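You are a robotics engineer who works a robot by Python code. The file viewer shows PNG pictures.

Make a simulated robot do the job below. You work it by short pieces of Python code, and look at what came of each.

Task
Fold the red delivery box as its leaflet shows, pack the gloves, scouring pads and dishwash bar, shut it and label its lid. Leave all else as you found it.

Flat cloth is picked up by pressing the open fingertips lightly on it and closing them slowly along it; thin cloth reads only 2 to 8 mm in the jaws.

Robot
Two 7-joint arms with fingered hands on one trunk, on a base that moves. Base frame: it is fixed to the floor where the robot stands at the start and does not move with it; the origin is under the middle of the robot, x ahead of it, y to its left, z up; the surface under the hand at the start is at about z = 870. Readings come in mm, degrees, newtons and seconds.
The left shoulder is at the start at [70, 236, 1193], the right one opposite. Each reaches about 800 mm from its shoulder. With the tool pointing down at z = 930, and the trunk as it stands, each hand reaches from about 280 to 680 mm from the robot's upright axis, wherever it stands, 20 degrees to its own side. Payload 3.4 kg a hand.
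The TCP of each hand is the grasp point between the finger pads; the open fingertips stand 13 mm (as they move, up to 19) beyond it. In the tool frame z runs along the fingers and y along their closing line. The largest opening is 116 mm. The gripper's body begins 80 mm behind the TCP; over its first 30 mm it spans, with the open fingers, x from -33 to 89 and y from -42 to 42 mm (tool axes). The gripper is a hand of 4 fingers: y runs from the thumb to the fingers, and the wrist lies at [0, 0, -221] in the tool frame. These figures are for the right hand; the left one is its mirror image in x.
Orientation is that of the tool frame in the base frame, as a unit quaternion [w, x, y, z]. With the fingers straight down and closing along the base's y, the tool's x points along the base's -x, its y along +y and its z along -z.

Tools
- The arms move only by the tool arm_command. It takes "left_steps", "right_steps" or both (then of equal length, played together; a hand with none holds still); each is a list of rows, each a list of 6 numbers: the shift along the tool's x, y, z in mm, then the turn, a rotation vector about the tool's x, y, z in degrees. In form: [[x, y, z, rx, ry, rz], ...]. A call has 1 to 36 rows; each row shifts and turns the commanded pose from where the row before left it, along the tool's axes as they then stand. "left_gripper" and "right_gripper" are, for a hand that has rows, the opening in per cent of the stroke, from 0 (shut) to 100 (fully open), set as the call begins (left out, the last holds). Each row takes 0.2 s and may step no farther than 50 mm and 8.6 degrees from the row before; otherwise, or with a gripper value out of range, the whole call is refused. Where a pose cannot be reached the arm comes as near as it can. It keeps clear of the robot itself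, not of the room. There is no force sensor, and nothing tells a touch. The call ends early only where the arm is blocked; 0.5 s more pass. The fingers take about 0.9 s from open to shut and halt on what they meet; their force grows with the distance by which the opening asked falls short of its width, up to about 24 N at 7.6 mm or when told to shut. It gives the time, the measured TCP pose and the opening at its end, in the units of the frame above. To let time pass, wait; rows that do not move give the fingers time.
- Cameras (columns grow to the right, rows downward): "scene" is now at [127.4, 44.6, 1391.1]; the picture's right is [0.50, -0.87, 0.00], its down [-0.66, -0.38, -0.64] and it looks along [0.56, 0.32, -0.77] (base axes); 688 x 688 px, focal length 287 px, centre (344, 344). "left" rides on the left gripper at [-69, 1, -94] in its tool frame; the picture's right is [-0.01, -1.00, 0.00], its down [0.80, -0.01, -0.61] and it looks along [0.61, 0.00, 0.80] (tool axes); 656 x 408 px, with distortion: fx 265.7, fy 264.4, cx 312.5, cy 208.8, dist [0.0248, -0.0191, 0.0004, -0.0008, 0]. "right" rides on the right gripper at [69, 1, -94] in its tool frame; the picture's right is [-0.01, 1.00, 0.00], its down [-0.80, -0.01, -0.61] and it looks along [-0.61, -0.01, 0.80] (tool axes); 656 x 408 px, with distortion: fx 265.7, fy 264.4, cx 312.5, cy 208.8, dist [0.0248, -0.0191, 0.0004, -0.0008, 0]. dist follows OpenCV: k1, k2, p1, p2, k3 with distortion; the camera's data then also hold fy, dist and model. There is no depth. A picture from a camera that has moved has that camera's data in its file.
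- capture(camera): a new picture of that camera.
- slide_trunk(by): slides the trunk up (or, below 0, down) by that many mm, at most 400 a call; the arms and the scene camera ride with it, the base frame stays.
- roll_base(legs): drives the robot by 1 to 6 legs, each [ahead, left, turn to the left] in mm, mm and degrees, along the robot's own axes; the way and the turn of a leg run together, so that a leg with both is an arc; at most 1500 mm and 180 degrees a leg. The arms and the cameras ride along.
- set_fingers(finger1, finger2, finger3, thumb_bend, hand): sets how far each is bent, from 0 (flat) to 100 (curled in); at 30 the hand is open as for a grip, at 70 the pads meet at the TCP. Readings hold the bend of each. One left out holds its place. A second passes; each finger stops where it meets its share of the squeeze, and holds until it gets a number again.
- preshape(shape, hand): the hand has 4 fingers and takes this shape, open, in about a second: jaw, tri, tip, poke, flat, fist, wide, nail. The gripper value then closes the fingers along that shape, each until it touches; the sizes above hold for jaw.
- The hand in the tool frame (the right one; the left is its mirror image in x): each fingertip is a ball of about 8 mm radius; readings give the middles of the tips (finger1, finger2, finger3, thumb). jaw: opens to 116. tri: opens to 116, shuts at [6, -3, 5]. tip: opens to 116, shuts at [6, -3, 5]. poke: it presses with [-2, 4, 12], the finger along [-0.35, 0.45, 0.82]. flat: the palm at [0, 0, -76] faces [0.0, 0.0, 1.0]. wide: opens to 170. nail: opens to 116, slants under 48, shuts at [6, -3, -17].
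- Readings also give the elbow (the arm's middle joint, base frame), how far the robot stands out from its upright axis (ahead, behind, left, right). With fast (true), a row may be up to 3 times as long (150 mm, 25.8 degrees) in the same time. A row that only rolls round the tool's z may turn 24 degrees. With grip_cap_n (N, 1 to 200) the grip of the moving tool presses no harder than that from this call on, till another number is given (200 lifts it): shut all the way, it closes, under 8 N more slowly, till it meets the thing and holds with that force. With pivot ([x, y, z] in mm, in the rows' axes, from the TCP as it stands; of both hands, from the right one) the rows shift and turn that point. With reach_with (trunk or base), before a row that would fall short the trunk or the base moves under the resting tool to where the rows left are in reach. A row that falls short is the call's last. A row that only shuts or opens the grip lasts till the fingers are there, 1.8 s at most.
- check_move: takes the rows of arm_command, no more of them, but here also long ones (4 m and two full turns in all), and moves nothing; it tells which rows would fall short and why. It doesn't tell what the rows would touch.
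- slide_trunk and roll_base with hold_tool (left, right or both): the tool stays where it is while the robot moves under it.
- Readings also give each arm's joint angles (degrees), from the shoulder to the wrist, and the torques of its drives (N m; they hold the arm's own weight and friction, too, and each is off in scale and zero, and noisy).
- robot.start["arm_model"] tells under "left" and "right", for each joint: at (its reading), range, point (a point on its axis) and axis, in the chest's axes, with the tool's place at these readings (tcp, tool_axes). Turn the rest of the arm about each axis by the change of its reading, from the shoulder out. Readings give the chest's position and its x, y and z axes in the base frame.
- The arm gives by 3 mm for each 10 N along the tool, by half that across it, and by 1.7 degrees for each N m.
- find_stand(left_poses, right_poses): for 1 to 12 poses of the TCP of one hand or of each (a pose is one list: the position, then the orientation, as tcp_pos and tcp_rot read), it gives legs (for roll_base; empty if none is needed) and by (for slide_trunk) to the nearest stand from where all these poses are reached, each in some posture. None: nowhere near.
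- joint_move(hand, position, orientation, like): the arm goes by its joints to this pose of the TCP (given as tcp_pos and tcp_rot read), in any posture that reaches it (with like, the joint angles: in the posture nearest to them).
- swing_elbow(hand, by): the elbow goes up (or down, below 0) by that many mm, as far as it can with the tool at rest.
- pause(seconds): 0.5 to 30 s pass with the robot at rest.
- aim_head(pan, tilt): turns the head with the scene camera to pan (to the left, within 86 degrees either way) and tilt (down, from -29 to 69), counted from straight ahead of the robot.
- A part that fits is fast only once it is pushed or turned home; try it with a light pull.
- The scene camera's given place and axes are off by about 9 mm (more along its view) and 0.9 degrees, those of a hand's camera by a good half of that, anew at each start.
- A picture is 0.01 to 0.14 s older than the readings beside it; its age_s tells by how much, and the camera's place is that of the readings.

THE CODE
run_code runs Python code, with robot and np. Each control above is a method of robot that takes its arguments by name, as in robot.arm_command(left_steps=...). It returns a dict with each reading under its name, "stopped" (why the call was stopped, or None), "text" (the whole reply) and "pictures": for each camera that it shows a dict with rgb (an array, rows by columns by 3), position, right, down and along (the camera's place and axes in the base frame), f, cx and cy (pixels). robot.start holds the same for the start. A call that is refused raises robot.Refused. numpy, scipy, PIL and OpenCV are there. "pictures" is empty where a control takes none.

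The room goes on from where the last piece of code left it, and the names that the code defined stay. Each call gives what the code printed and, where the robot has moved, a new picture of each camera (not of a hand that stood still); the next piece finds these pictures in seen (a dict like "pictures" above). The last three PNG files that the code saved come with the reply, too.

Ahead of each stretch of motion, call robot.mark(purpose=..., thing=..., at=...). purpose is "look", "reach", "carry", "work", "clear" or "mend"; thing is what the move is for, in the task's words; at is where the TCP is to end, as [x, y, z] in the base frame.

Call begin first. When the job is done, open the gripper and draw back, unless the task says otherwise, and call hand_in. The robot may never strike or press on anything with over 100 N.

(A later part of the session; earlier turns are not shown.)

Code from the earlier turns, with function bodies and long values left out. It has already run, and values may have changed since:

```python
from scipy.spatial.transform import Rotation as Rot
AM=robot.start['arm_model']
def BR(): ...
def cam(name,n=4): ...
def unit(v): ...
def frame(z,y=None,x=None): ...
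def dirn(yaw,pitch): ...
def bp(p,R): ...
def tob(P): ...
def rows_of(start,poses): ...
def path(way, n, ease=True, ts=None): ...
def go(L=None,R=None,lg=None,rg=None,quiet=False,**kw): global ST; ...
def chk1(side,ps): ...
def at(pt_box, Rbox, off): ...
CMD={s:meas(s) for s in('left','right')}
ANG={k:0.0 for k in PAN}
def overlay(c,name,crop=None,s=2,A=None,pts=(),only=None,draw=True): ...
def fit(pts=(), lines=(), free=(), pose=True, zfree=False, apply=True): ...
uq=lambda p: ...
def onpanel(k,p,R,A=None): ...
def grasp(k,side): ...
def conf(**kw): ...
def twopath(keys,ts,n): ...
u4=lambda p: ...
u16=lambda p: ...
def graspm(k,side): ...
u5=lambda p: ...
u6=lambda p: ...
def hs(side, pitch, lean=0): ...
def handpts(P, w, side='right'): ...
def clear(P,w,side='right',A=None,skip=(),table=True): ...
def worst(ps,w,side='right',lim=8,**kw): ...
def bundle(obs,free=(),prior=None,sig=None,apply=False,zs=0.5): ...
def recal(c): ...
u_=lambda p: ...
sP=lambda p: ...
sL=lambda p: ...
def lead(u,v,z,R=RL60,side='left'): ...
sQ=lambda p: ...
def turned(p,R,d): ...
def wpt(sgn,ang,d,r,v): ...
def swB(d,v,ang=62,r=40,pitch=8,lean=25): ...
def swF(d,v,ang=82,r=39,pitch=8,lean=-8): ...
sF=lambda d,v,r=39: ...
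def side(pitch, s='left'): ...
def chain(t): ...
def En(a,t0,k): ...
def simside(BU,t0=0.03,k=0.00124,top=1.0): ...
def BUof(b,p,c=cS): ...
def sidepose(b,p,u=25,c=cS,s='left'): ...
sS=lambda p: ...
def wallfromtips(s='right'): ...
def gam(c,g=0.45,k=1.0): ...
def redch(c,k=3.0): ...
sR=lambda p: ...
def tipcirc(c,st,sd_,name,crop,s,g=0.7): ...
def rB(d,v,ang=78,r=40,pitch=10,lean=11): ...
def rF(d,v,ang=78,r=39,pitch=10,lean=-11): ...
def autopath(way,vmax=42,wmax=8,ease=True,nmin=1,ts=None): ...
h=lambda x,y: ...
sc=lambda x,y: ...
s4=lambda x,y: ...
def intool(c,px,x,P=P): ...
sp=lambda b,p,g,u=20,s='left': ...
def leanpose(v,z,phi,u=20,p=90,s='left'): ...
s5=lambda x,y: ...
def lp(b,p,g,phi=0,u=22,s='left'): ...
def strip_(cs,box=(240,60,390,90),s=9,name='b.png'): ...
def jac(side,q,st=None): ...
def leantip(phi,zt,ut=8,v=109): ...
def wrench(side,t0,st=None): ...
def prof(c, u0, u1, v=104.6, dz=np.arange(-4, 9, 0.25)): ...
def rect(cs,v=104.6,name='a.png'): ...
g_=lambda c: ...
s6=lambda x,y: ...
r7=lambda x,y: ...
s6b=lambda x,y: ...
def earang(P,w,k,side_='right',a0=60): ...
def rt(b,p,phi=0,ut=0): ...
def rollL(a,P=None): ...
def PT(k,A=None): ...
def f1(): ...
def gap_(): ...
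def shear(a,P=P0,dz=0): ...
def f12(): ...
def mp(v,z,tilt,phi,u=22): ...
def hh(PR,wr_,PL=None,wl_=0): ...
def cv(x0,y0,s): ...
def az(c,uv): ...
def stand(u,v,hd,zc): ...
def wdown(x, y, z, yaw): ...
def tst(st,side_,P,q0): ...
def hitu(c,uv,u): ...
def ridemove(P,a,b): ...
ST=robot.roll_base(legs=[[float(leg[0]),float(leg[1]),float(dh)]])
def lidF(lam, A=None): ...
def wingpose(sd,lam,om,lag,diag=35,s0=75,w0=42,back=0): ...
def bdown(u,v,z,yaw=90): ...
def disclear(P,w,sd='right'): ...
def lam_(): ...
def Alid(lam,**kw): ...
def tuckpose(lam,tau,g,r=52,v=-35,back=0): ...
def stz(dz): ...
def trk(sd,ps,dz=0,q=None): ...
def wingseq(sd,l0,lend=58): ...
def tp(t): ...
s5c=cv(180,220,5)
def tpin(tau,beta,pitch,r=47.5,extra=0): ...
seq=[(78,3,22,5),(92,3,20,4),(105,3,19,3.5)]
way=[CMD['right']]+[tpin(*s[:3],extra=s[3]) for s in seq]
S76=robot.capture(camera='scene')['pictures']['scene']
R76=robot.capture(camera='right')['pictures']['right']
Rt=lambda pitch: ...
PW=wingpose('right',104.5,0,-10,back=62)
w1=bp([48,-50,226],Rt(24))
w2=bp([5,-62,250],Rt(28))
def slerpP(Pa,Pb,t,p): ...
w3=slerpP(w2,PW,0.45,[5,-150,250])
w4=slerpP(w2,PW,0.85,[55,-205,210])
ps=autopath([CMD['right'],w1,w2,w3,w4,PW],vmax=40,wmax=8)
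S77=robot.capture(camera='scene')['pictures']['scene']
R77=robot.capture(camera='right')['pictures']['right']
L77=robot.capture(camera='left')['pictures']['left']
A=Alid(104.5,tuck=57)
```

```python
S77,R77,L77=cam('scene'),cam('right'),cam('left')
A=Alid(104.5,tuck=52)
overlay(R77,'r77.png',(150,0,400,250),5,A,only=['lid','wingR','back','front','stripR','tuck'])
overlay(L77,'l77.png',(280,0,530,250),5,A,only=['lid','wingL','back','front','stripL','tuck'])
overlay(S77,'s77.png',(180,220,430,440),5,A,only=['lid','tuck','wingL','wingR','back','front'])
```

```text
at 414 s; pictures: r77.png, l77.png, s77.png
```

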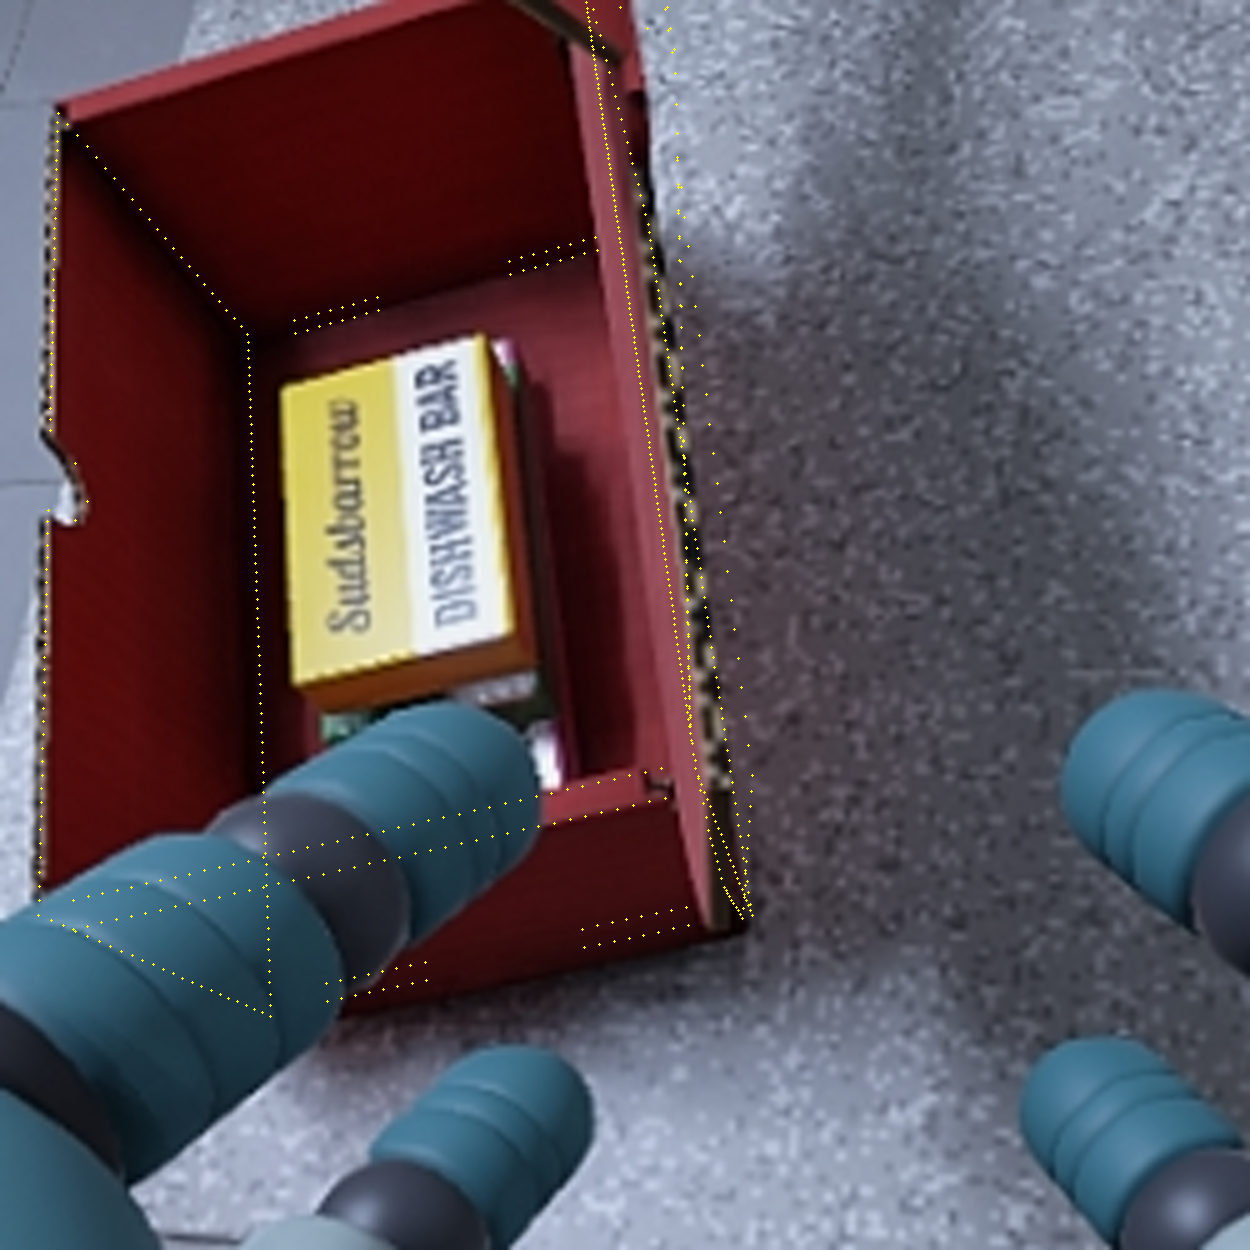

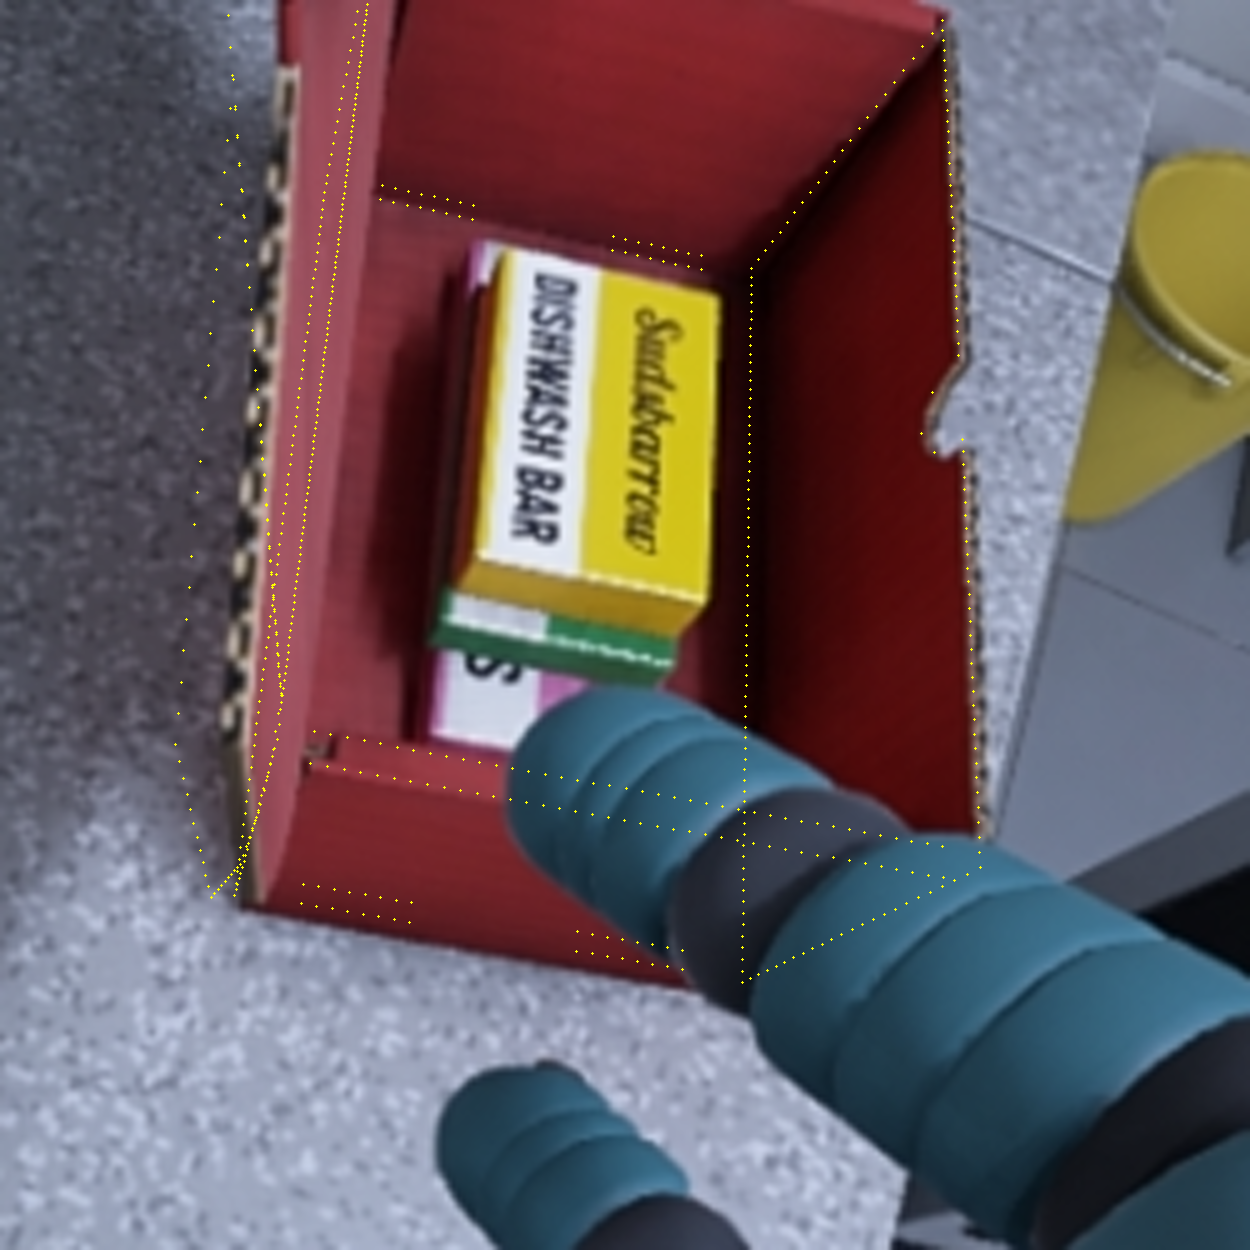

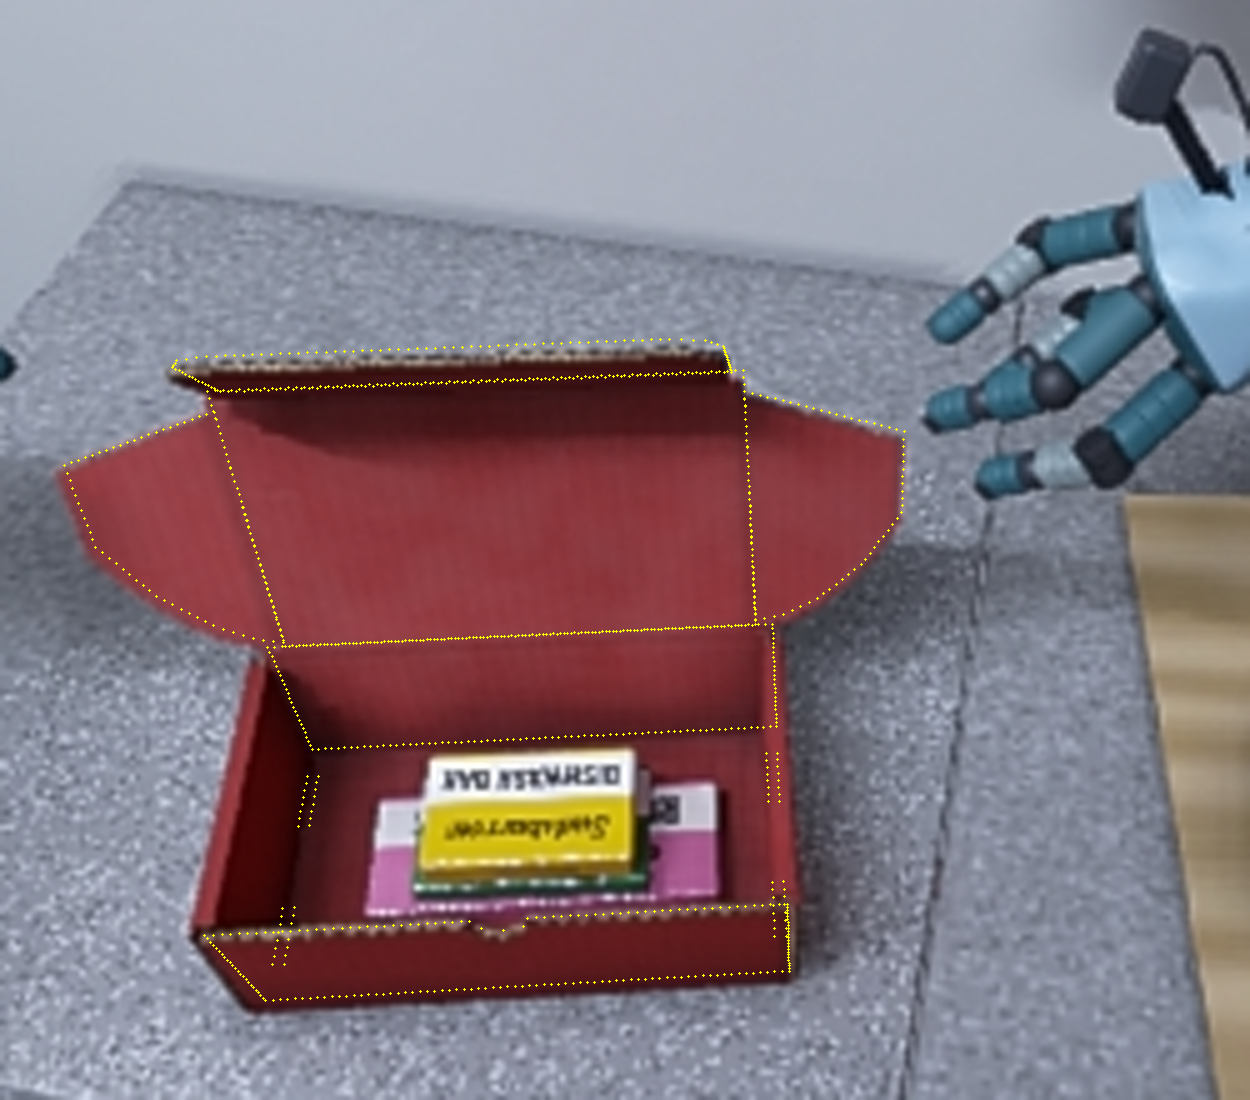

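```python
r5=cv(150,0,5);l5=cv(280,0,5)
ANG.update(Alid(103,tuck=54))
pts=[(L77,'wingL',(253,102.5,0),l5(298,68)),(L77,'wingL',(232,166,0),l5(248,735)),(L77,'wingL',(193,166,0),l5(258,900)),
     (R77,'wingR',(253,-102.5,0),r5(630,92)),(R77,'wingR',(232,-166,0),r5(710,785)),(R77,'wingR',(193,-166,0),r5(712,925)),
     (S77,'wingL',(232,166,-1),s5c(57,473)),(S77,'wingR',(232,-166,-1),s5c(903,437)),
     (L77,'front',(-137.2,11,0),l5(962,452)),(L77,'front',(-137.2,-11,0),l5(958,362)),(R77,'front',(-137.2,-11,0),r5(52,520)),(R77,'front',(-137.2,11,0),r5(52,432)),
     (S77,'front',(-137.2,110,-1),s5c(200,938)),(S77,'front',(-137.2,-110,-1),s5c(793,907))]
lines=[(S77,'tuck',(328,78,-1),(328,-78,-1),s5c(300,362)),(S77,'tuck',(328,78,-1),(328,-78,-1),s5c(650,350)),
       (S77,'lid',(137.2,100,0),(137.2,-100,0),s5c(400,645)),(S77,'lid',(137.2,100,0),(137.2,-100,0),s5c(700,631)),
       (R77,'front',(-137.2,110,0),(-137.2,11,0),r5(60,150)),(R77,'front',(-137.2,110,0),(-137.2,11,0),r5(43,850)),
       (L77,'front',(-137.2,110,0),(-137.2,11,0),l5(947,60)),(L77,'front',(-137.2,110,0),(-137.2,11,0),l5(978,800))]
fit(pts,lines,free=['lid','tuck','wingL','wingR','front'])
print('lam',lam_(),lidF(90)[0])
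for sd in('left','right'):
    S_,ps=wingseq(sd,lam_(),58)
    T=trk(sd,ps);print(sd);print(T.round(0))
    for s,P in zip(S_,ps):
        o=clear(P,2,sd,Alid(s[0],wingL=s[1],wingR=s[1]),skip=('wingL' if sd=='left' else 'wingR',))
        print(np.round(s),tob(P)[0].round(),tob(P)[1][:,2].round(2),{k:round(v) for k,v in o.items() if v<15})
```

```text
shift(box) [-0.8 -0.6  0. ] turn 0.12 {'lid': np.float64(-8.0), 'tuck': np.float64(50.8), 'wingL': np.float64(2.2), 'wingR': np.float64(0.6), 'front': np.float64(86.3)}
 res [-1.4  1.2  0.2  2.1 -0.3 -0.4 -0.5 14.6 -0.8 -0.2  1.1 -0.   0.5  0.3  0.6 -0.1 -0.1 -3.3 -0.  -2.1 -0.8 -1.6 -0.5  0.2  1.2 -0.  -0.8 -0.4 -0.2  0.2  0.5  0.6 -0.5
 -0.3  0.5  0. ]
{'o': array([542. , 249.4, 870.2]), 'th': np.float64(4.019922805846785)}
lam 102.12066857809407 [69.   0.3 72.8]
left
[[ 39.  56. -30.  76. 114. -84.  20.   0.]
 [ 29.  62. -24.  89. 113. -75.  34.   0.]
 [ 18.  66. -16. 100. 109. -66.  49.   0.]
 [  6.  69.  -7. 110. 102. -58.  65.   0.]
 [ -3.  71.  -0. 119.  92. -51.  85.   0.]
 [ -7.  67.   3. 127.  75. -52. 106.   0.]
 [ -5.  52.   3. 133.  55. -63. 121.   0.]
 [-20.  39.  11. 138.  46. -55. 107.   0.]
 [-31.  27.  13. 139.  46. -41.  88.   0.]
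 [-39.  24.  11. 136.  60. -23.  63.   0.]
 [-44.  46.   1. 128.  53.  11.  72.   0.]]
[102.   0. -10.] [ 84. 149. 149.] [ 0.1 -0.8 -0.6] {}
[102.  16.  -4.] [ 73. 147. 152.] [ 0.2 -0.8 -0.6] {}
[102.  31.   3.] [ 62. 142. 154.] [ 0.3 -0.7 -0.6] {}
[102.  47.   9.] [ 53. 135. 156.] [ 0.4 -0.7 -0.7] {}
[102.  63.  15.] [ 46. 125. 157.] [ 0.5 -0.6 -0.7] {}
[102.  78.  22.] [ 42. 114. 158.] [ 0.5 -0.5 -0.7] {}
[102.  94.  28.] [ 41. 102. 158.] [ 0.6 -0.4 -0.7] {}
[91. 93. 28.] [ 25. 103. 151.] [ 0.7 -0.4 -0.5] {}
[80. 92. 28.] [ 11. 103. 141.] [ 0.8 -0.4 -0.4] {}
[69. 92. 28.] [ -1. 104. 129.] [ 0.9 -0.5 -0.2] {}
[58. 91. 28.] [-11. 104. 114.] [ 0.9 -0.5 -0. ] {'front': 14, 'outL': 14, 'stripL': 13, 'inL': 14}
right
[[ 59.  31. -58.  78. 106. -66.  37.   0.]
 [ 56.  36. -57.  90.  97. -60.  56.   0.]
 [ 54.  39. -58. 100.  86. -56.  77.   0.]
 [ 52.  40. -58. 108.  73. -55.  98.   0.]
 [ 46.  36. -53. 114.  56. -60. 116.   0.]
 [ 35.  26. -45. 118.  38. -71. 127.   0.]
 [ 26.  12. -40. 119.  19. -80. 130.   0.]
 [ 11.  11. -39. 126.   6. -69. 122.   0.]
 [ -1.  12. -38. 128.  -4. -52. 115.   0.]
 [-11.  12. -37. 126. -11. -32. 111.   0.]
 [-19.   9. -33. 119. -15. -11. 104.   0.]]
[102.   0. -10.] [  84. -148.  149.] [ 0.1  0.8 -0.6] {}
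[102.  16.  -4.] [  73. -146.  152.] [ 0.2  0.8 -0.6] {}
[102.  31.   3.] [  62. -142.  154.] [ 0.3  0.7 -0.6] {}
[102.  47.   9.] [  53. -134.  156.] [ 0.4  0.7 -0.7] {}
[102.  63.  15.] [  46. -124.  157.] [ 0.5  0.6 -0.7] {}
[102.  78.  22.] [  42. -113.  158.] [ 0.5  0.5 -0.7] {}
[102.  94.  28.] [  41. -101.  158.] [ 0.6  0.4 -0.7] {}
[91. 93. 28.] [  25. -102.  151.] [ 0.7  0.4 -0.5] {}
[80. 92. 28.] [  11. -103.  141.] [ 0.8  0.4 -0.4] {}
[69. 92. 28.] [  -1. -103.  129.] [ 0.9  0.5 -0.2] {}
[58. 91. 28.] [ -11. -104.  114.] [ 0.9  0.5 -0. ] {'front': 13, 'outR': 13, 'stripR': 12, 'inR': 13}
at 414 s; pictures: none, as the robot has not moved
```

```python
ANG['wingL']=1;ANG['wingR']=0.5
def wp(sd,lam,om,lag,inw=0,back=0,**kw):
    p,R=wingpose(sd,lam,om,lag,back=back,**kw);sg=1 if sd=='left' else -1
    return (p+BR()@np.array([0,-sg*inw-(2 if sd=='right' else 0),0]),R)
def vee(sd,lam,tau,v,s1=100,dist=62,off=9):
    # one hand across lid and tuck: fingers 1,2 on the lid's top at s1, the other two on the tuck, dist apart
    o,s_,n_=lidF(lam);a=np.radians(tau);t=s_*np.cos(a)+n_*np.sin(a);nt=n_*np.cos(a)-s_*np.sin(a)
    b1=o+s_*s1-n_*off;c=o+s_*124.8-nt*off
    d=c-b1;B=d@t;r=-B+np.sqrt(B*B-(d@d-dist**2));b2=c+t*r
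    y=unit(b1-b2);z=np.array([y[2],0,-y[0]]);mid=(b1+b2)/2;mid[1]=v
    return at(mid,frame(z,y=y),[0,0,4.5]),r
for sd,v in(('right',-15),('left',15)):
    print(sd)
    q=np.array([65,20,-60,90,80,-80,60.]) if sd=='right' else np.array([10,50,0,110,90,-60,80.])
    seq=[(58,75),(58,85),(52,95),(45,104),(36,104),(26,104)]
    ps=[vee(sd,l,t,v)[0] for l,t in seq];T=trk(sd,ps,q=q)
    for (l,t),P,tt in zip(seq,ps,T):
        z=tob(P)[1][:,2];o=clear(P,46,sd,Alid(l,tuck=t,wingL=89,wingR=89))
        print((l,t),'r',round(vee(sd,l,t,v)[1]),tob(P)[0].round(),'pitch',round(np.degrees(np.arctan2(-z[2],z[0]))),tt.round(0),{k:round(x) for k,x in o.items() if x<15})
for t in(51,70,80,90,104):
    print(t,{k:round(x) for k,x in clear(wp('left',58,92,28),2,'left',Alid(58,tuck=t,wingL=92)).items() if k in('tuck','lid')},{k:round(x) for k,x in clear(wp('left',58,92,28),20,'left',Alid(58,tuck=t,wingL=92)).items() if k in('tuck','lid')})
```

```text
right
(58, 75) r 39 [ -6. -15. 174.] pitch 103 [ 93. -14. -91.  49. 104. -97.  60.   0.] {'lid': 0, 'tuck': -1}
(58, 85) r 41 [ -7. -15. 170.] pitch 95 [ 97.  -9. -95.  62. 103. -90.  66.   0.] {'lid': 0, 'tuck': -1}
(52, 95) r 45 [-17. -15. 157.] pitch 81 [ 98.  -4. -98.  82.  90. -82.  81.   0.] {'lid': 0, 'tuck': -1}
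(45, 104) r 48 [-25. -15. 141.] pitch 66 [  97.   -2. -101.   96.   71.  -81.   97.    0.] {'lid': 0, 'tuck': 0}
(36, 104) r 48 [-35. -15. 126.] pitch 57 [  93.   -3. -103.  102.   58.  -84.  106.    0.] {'lid': 0, 'tuck': 0}
(26, 104) r 48 [-43. -15. 107.] pitch 47 [  86.   -5. -106.  106.   41.  -91.  113.    0.] {'front': 2, 'lid': 0, 'tuck': 0}
left
(58, 75) r 39 [ -6.  15. 174.] pitch 103 [  89.   39.  -86.   96.  101. -100.   63.    0.] {'lid': 0, 'tuck': 0}
(58, 85) r 41 [ -7.  15. 170.] pitch 95 [ 99.  42. -98. 104. 101. -89.  66.   0.] {'lid': 0, 'tuck': 0}
(52, 95) r 45 [-17.  15. 157.] pitch 81 [ 100.   47. -100.  120.   86.  -82.   78.    0.] {'lid': 0, 'tuck': 0}
(45, 104) r 48 [-25.  15. 141.] pitch 66 [  95.   50. -101.  134.   63.  -82.   91.    0.] {'lid': 0, 'tuck': 0}
(36, 104) r 48 [-35.  15. 126.] pitch 57 [  88.   51. -103.  140.   45.  -86.   99.    0.] {'lid': 0, 'tuck': 0}
(26, 104) r 48 [-43.  15. 107.] pitch 47 [  76.   50. -104.  144.   22.  -92.  102.    0.] {'front': 3, 'lid': 0, 'tuck': 0}
51 {'lid': 20, 'tuck': 36} {'lid': 20, 'tuck': 36}
70 {'lid': 20, 'tuck': 16} {'lid': 20, 'tuck': 16}
80 {'lid': 20, 'tuck': 6} {'lid': 20, 'tuck': 5}
90 {'lid': 20, 'tuck': -3} {'lid': 20, 'tuck': -2}
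104 {'lid': 20, 'tuck': -7} {'lid': 20, 'tuck': -8}
at 414 s; pictures: none, as the robot has not moved
```

```python
l0=lam_()
PL=autopath([CMD['left'],wp('left',l0,1,-10,back=30),wp('left',l0,1,-10)],vmax=22,nmin=4)
PR=autopath([CMD['right'],wp('right',l0,0.5,-10,back=30),wp('right',l0,0.5,-10)],vmax=22,nmin=len(PL))
print(len(PL),len(PR))
robot.mark(purpose='reach',thing='both wings of the lid',at=list(map(float,PR[-1][0])))
go(L=PL,R=PR,quiet=True)
go(L=[CMD['left']],R=[CMD['right']],lg=0,rg=0,grip_cap_n=20)
S78,R78,L78=cam('scene'),cam('right'),cam('left')
overlay(S78,'s78.png',(180,220,430,440),5,only=['lid','tuck','wingL','wingR','back','front'])
```

```text
4 4
t 417.8 stopped None
left tcp(box) [ 81.9 148.3 146.6] err(box) [-1.8 -0.5 -2.6] rot err [0.2 0.  0.4] w 5.8 wide [71.0, 72.0, 70.0, 74.0]
   tips tool [[-19.4, 9.5, 0.9], [19.2, 4.5, 3.0], [19.4, -9.4, 2.0], [-19.1, -5.4, 2.3]]
   tips box [[94.8, 138.0, 160.5], [82.9, 157.7, 129.0], [69.2, 156.3, 131.0], [80.3, 134.6, 161.0]]
   q [34.0, 55.6, -24.1, 80.1, 111.2, -83.9, 23.0] tau [10.02, 7.29, 6.2, 1.89, 0.6, 0.37, 0.09]
right tcp(box) [  84.6 -146.6  148. ] err(box) [ 0.5  3.6 -1.1] rot err [ 0.2  0.2 -0.1] w 0.0 wide [70.0, 71.0, 70.0, 70.0]
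   tips tool [[19.0, 8.1, 5.4], [-18.9, 6.8, 4.2], [-19.1, -7.4, 4.0], [17.5, -5.0, 4.5]]
   tips box [[96.3, -132.7, 159.1], [88.1, -155.0, 129.6], [74.1, -153.2, 131.2], [83.1, -132.2, 159.9]]
   q [61.0, 33.7, -62.6, 79.4, 109.6, -63.0, 37.2] tau [13.24, 2.11, 6.72, 2.05, 0.42, 0.08, 0.01]
at 418 s; pictures: scene, right, left, s78.png
```

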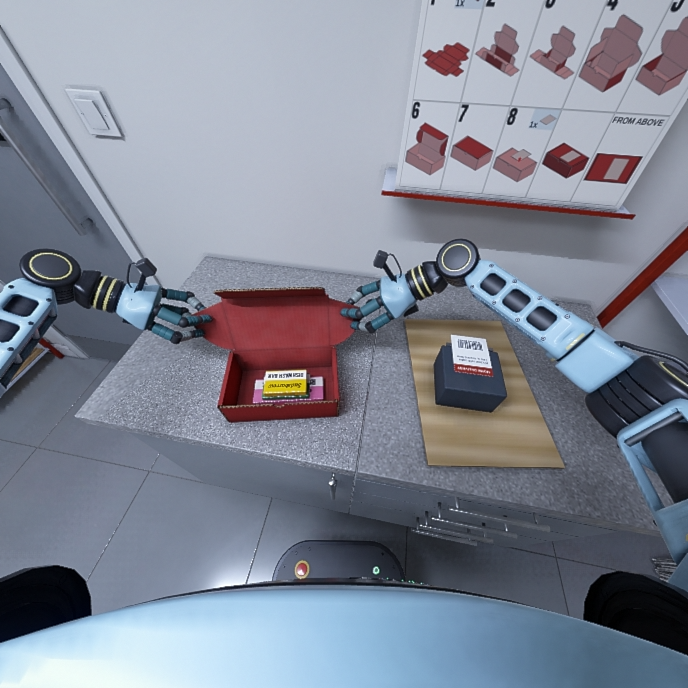

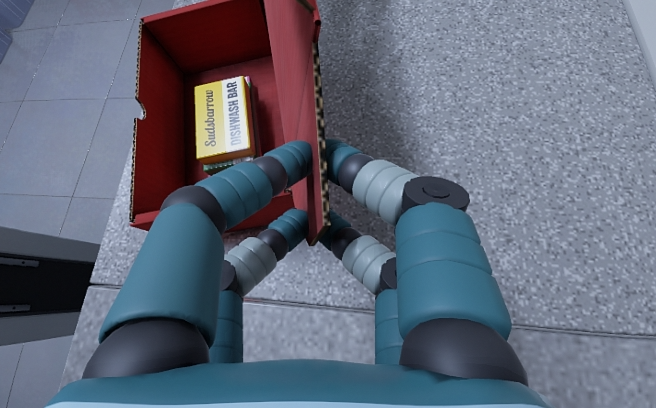

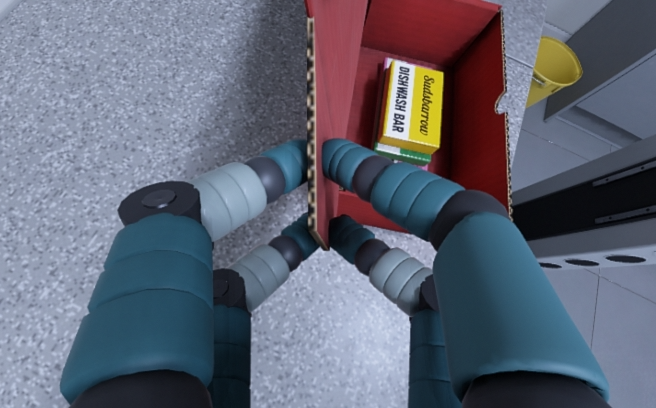

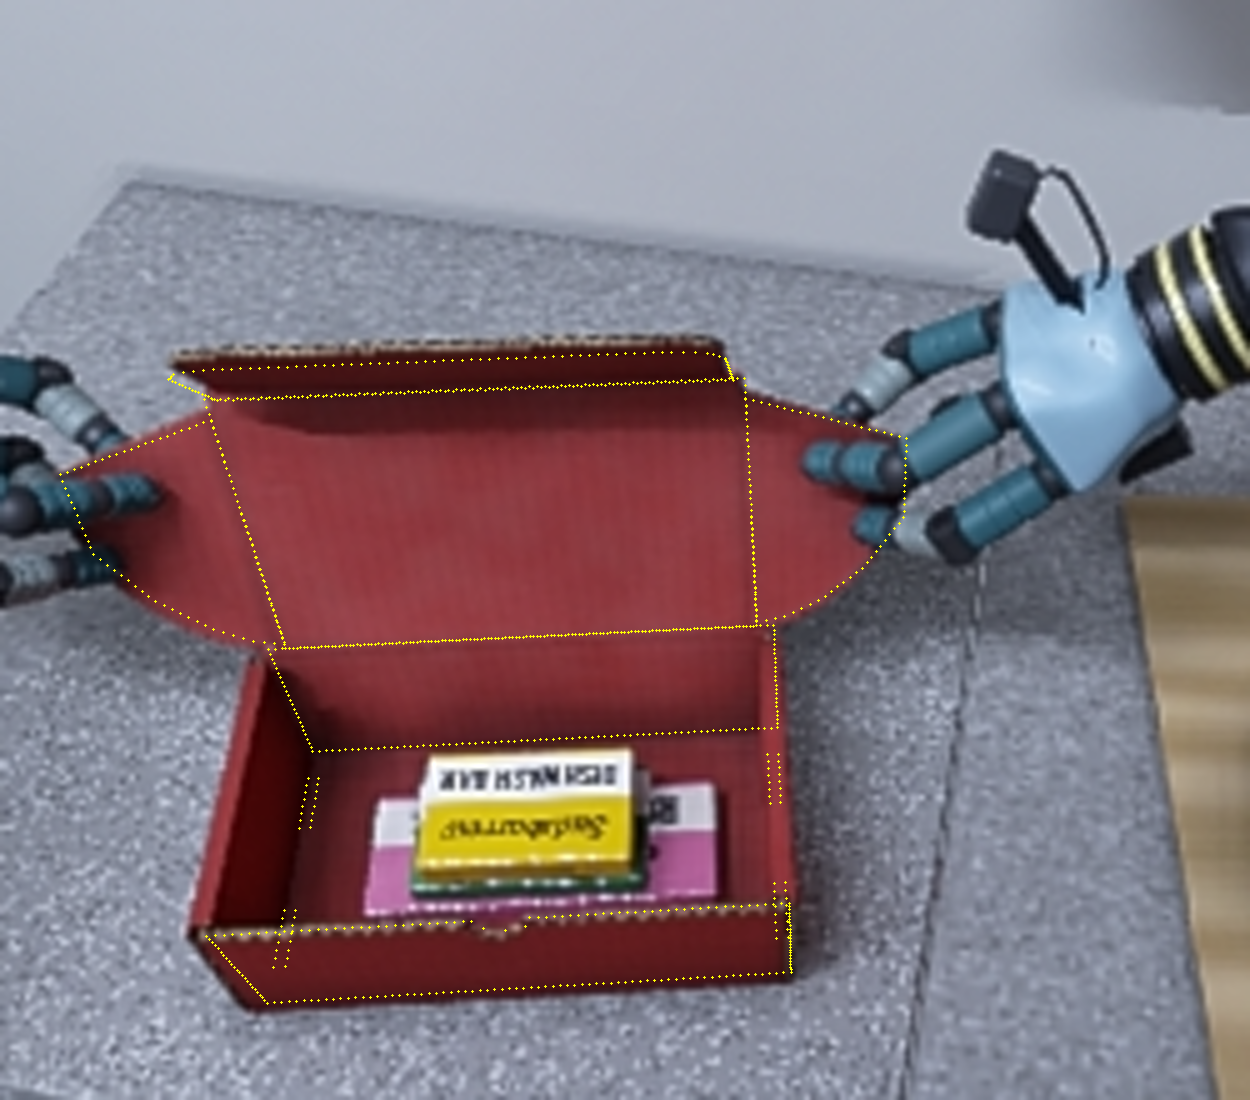

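```python
seq=[(102.5,10,-13,2),(103,22,-13,3.5),(103,38,-6,4),(103,55,4,4)]
W={sd:[CMD[sd]]+[wp(sd,*s) for s in seq] for sd in('left','right')}
ts=[0,10,22,38,55]
PL=path(W['left'],9,True,ts);PR=path(W['right'],9,True,ts)
print(np.abs(np.array(rows_of(CMD['left'],PL))).max(0))
print(chk1('left',PL),chk1('right',PR))
robot.mark(purpose='work',thing='both wings of the lid',at=list(map(float,PR[-1][0])))
go(L=PL,R=PR,lg=0,rg=0,grip_cap_n=200)
S79,R79,L79=cam('scene'),cam('right'),cam('left')
overlay(S79,'s79.png',(180,220,430,440),5,Alid(103,wingL=55,wingR=55),only=['lid','tuck','wingL','wingR','back','front'])
```

```text
[1.  5.9 0.7 6.2 1.  4.3]
every row is in reach every row is in reach
t 420.2 stopped None
left tcp(box) [ 49.5 125.7 157.3] err(box) [-0.4  0.2  0.2] rot err [0.7 0.1 0.4] w 6.0 wide [71.0, 72.0, 70.0, 74.0]
   tips tool [[-19.2, 6.6, 1.4], [19.2, 4.5, 3.0], [19.4, -9.4, 2.0], [-19.1, -4.5, 2.7]]
   tips box [[66.4, 123.8, 168.4], [41.2, 134.1, 141.2], [32.4, 123.7, 144.1], [60.5, 114.4, 169.3]]
   q [12.3, 83.7, -21.1, 122.2, 88.6, -41.4, 91.7] tau [4.63, 7.13, 5.14, 1.52, 0.64, 0.55, 0.22]
right tcp(box) [  51.2 -126.   158.5] err(box) [1.3 0.9 1.4] rot err [-0.2  0.1 -0.1] w 0.0 wide [71.0, 71.0, 71.0, 71.0]
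   tips tool [[18.8, 7.5, 4.5], [-18.7, 5.9, 5.2], [-19.3, -6.6, 3.1], [17.5, -5.0, 4.5]]
   tips box [[69.9, -123.3, 167.0], [45.1, -134.1, 140.9], [36.3, -125.6, 144.2], [61.6, -114.0, 168.3]]
   q [63.5, 41.1, -72.4, 114.8, 56.1, -54.6, 126.3] tau [10.37, -0.6, 6.94, 2.77, 0.24, 1.04, 0.22]
at 420 s; pictures: scene, right, left, s79.png
```

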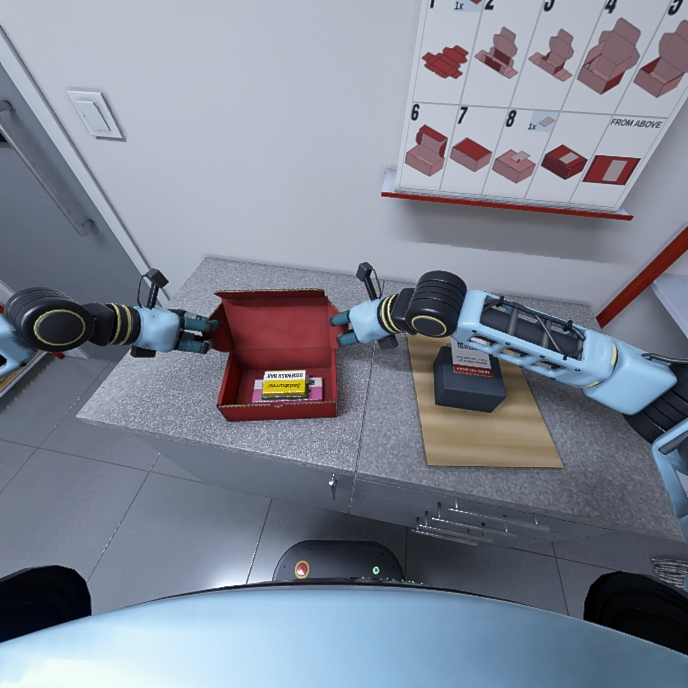

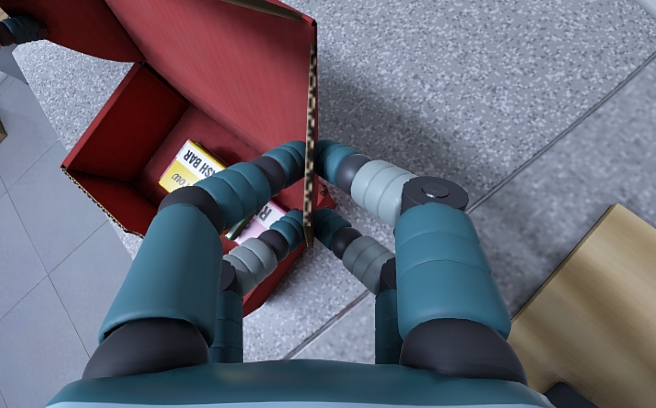

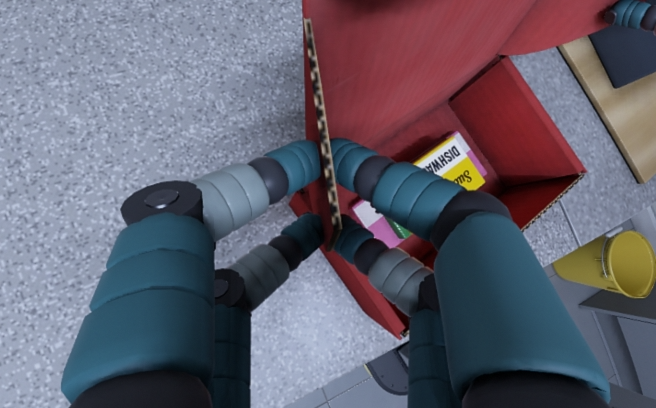

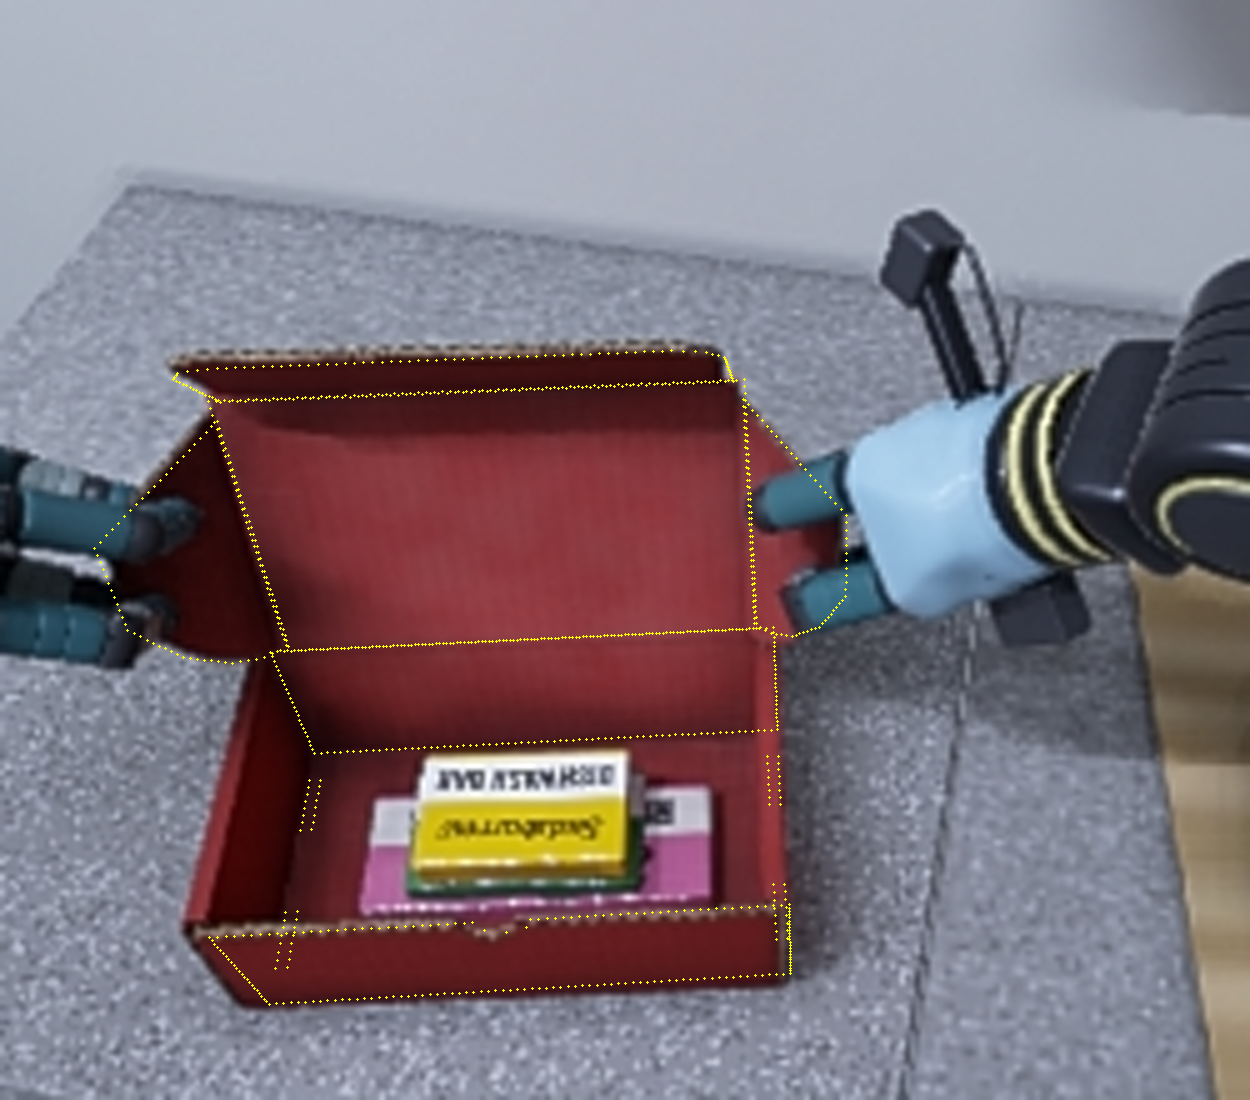

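```python
print(AM['right']['range'])
def dz(P,z): return (P[0]+np.array([0,0,z]),P[1])
seq=[(102,70,13,4),(99,83,22,4),(93,92,28,4),(87,92,28,4)]
W={sd:[CMD[sd]]+[dz(wp(sd,*s),-1.5) for s in seq] for sd in('left','right')}
ts=[0,10,19,27,33]
PL=path(W['left'],8,True,ts);PR=path(W['right'],8,True,ts)
print(np.abs(np.array(rows_of(CMD['left'],PL))).max(0))
seq2=[(l,92,28,4) for l in(80,72,65,58)]
for sd,PP_ in(('left',PL),('right',PR)):
    full=PP_+[dz(wp(sd,*s),-1.5) for s in seq2];print(sd,chk1(sd,full));print(trk(sd,full).round(0))
```

```text
[[-66.0, 170.0], [-23.0, 147.0], [-147.0, 147.0], [2.0, 144.0], [-164.0, 164.0], [-115.0, 115.0], [-172.0, 172.0]]
[6.1 6.3 2.1 1.7 4.8 3.9]
left every row is in reach
[[  12.   84.  -21.  122.   88.  -40.   94.    0.]
 [  10.   84.  -21.  125.   83.  -38.  102.    0.]
 [   8.   86.  -20.  127.   76.  -36.  113.    0.]
 [   4.   88.  -19.  130.   67.  -31.  125.    0.]
 [   6.   91.  -25.  134.   51.  -26.  143.    0.]
 [  21.   92.  -45.  137.   28.  -24.  165.    0.]
 [ 101.   93. -129.  138.   13.  -24.  172.    0.]
 [ 118.   95. -147.  139.    9.  -23.  172.    1.]
 [ 115.  100. -147.  140.   -0.  -20.  172.   14.]
 [ 113.  105. -147.  140.  -10.  -16.  172.   31.]
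 [ 111.  109. -147.  140.  -16.  -13.  172.   48.]
 [ 110.  111. -147.  140.  -22.  -10.  172.   65.]]
right every row is in reach
[[ 54.  38. -63. 115.  52. -60. 124.   0.]
 [ 45.  32. -54. 116.  45. -67. 125.   0.]
 [ 36.  26. -47. 118.  37. -72. 125.   0.]
 [ 28.  20. -41. 120.  28. -75. 123.   0.]
 [ 20.  14. -38. 122.  19. -75. 122.   0.]
 [ 13.  11. -37. 124.  10. -70. 120.   0.]
 [  8.  10. -37. 126.   5. -65. 117.   0.]
 [  5.  10. -37. 126.   3. -62. 115.   0.]
 [ -2.  11. -37. 127.  -3. -51. 113.   0.]
 [-10.  11. -37. 126.  -9. -37. 110.   0.]
 [-16.  10. -35. 123. -14. -24. 108.   0.]
 [-20.   7. -33. 118. -16. -10. 104.   0.]]
at 420 s; pictures: scene
```

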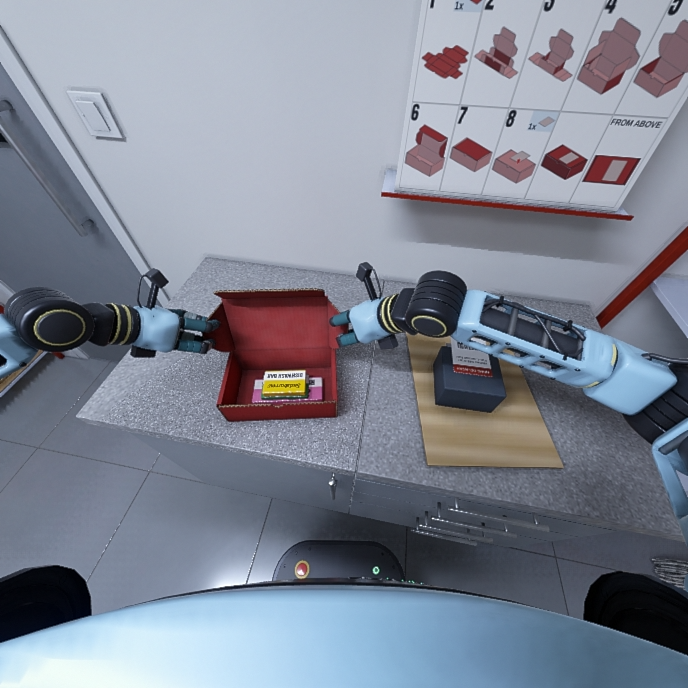

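```python
full=PL+[dz(wp('left',*s),-1.5) for s in seq2]
r=robot.check_move(left_steps=rows_of(CMD['left'],full));print(r['text'][:1500]);print([k for k in r])
print(ST['left_elbow'],ST['right_elbow'])
```

```text
every row is in reach
left fingertips at the last pose, as now bent (base frame): [[527.0, 354.0, 1001.0], [526.0, 349.0, 963.0], [520.0, 338.0, 963.0], [525.0, 342.0, 1001.0]]
['stopped', 'text', 'every row is in reach', 'left fingertips at the last pose, as now bent (base frame)', 'pictures']
[200.3, 633.4, 1211.9] [367.8, -271.8, 1155.0]
at 420 s; pictures: scene
```

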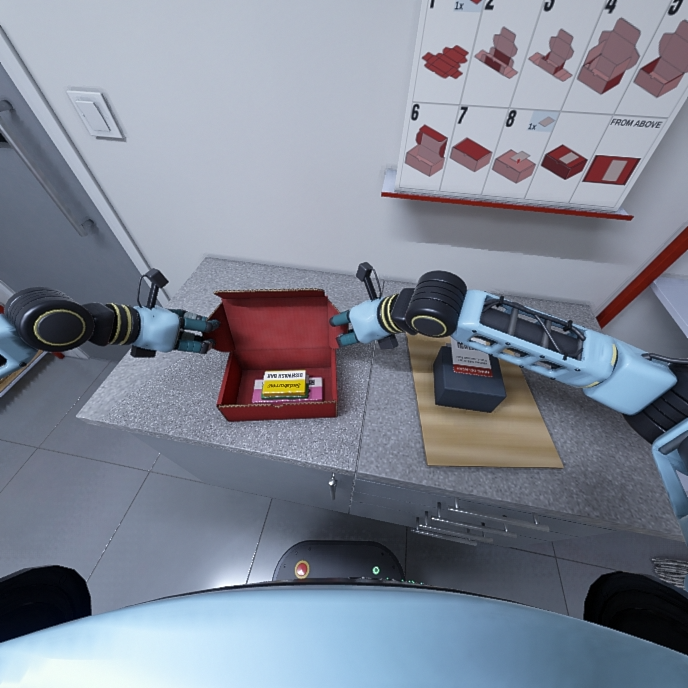

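```python
robot.mark(purpose='work',thing='both wings of the lid',at=list(map(float,PR[-1][0])))
go(L=PL,R=PR,lg=0,rg=0)
S80,R80,L80=cam('scene'),cam('right'),cam('left')
A=Alid(87,wingL=96,wingR=96)
overlay(S80,'s80.png',(180,220,430,440),5,A,only=['lid','tuck','wingL','wingR','back','front','stripL','stripR'])
overlay(R80,'r80.png',None,2,A,only=['lid','tuck','wingL','wingR','back','front','stripL','stripR'])
overlay(L80,'l80.png',None,2,A,only=['lid','tuck','wingL','wingR','back','front','stripL','stripR'])
```

```text
t 422.9 stopped None
left tcp(box) [ 18.7 100.9 145.9] err(box) [-0.6  1.4 -0.4] rot err [1.4 0.2 0.8] w 6.0 wide [72.0, 72.0, 69.0, 69.0]
   tips tool [[-18.7, 4.5, -0.2], [19.2, 4.5, 3.0], [19.4, -9.5, 3.7], [-19.8, -6.3, 4.2]]
   tips box [[30.1, 105.2, 160.8], [12.4, 103.6, 127.2], [7.8, 90.6, 129.9], [30.2, 93.6, 162.1]]
   q [-30.2, 58.7, 9.3, 140.2, 35.4, -36.7, 127.0] tau [1.89, 4.39, 2.38, 5.77, 1.1, 1.46, 0.3]
right tcp(box) [ 19.2 -99.5 148.3] err(box) [-0.1  1.4  2. ] rot err [-0.3 -0.1 -0.8] w 0.0 wide [72.0, 72.0, 70.0, 70.0]
   tips tool [[19.0, 5.4, 3.3], [-19.0, 4.6, 3.0], [-19.5, -8.4, 5.0], [18.2, -7.3, 4.9]]
   tips box [[33.7, -103.4, 161.6], [13.2, -101.9, 129.6], [9.8, -89.3, 131.5], [30.0, -91.3, 163.3]]
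   q [38.0, 34.6, -66.4, 127.2, 5.1, -60.8, 156.9] tau [7.22, -2.55, 3.89, 5.0, 0.28, 1.56, 0.25]
at 423 s; pictures: scene, right, left, s80.png, r80.png, l80.png
```

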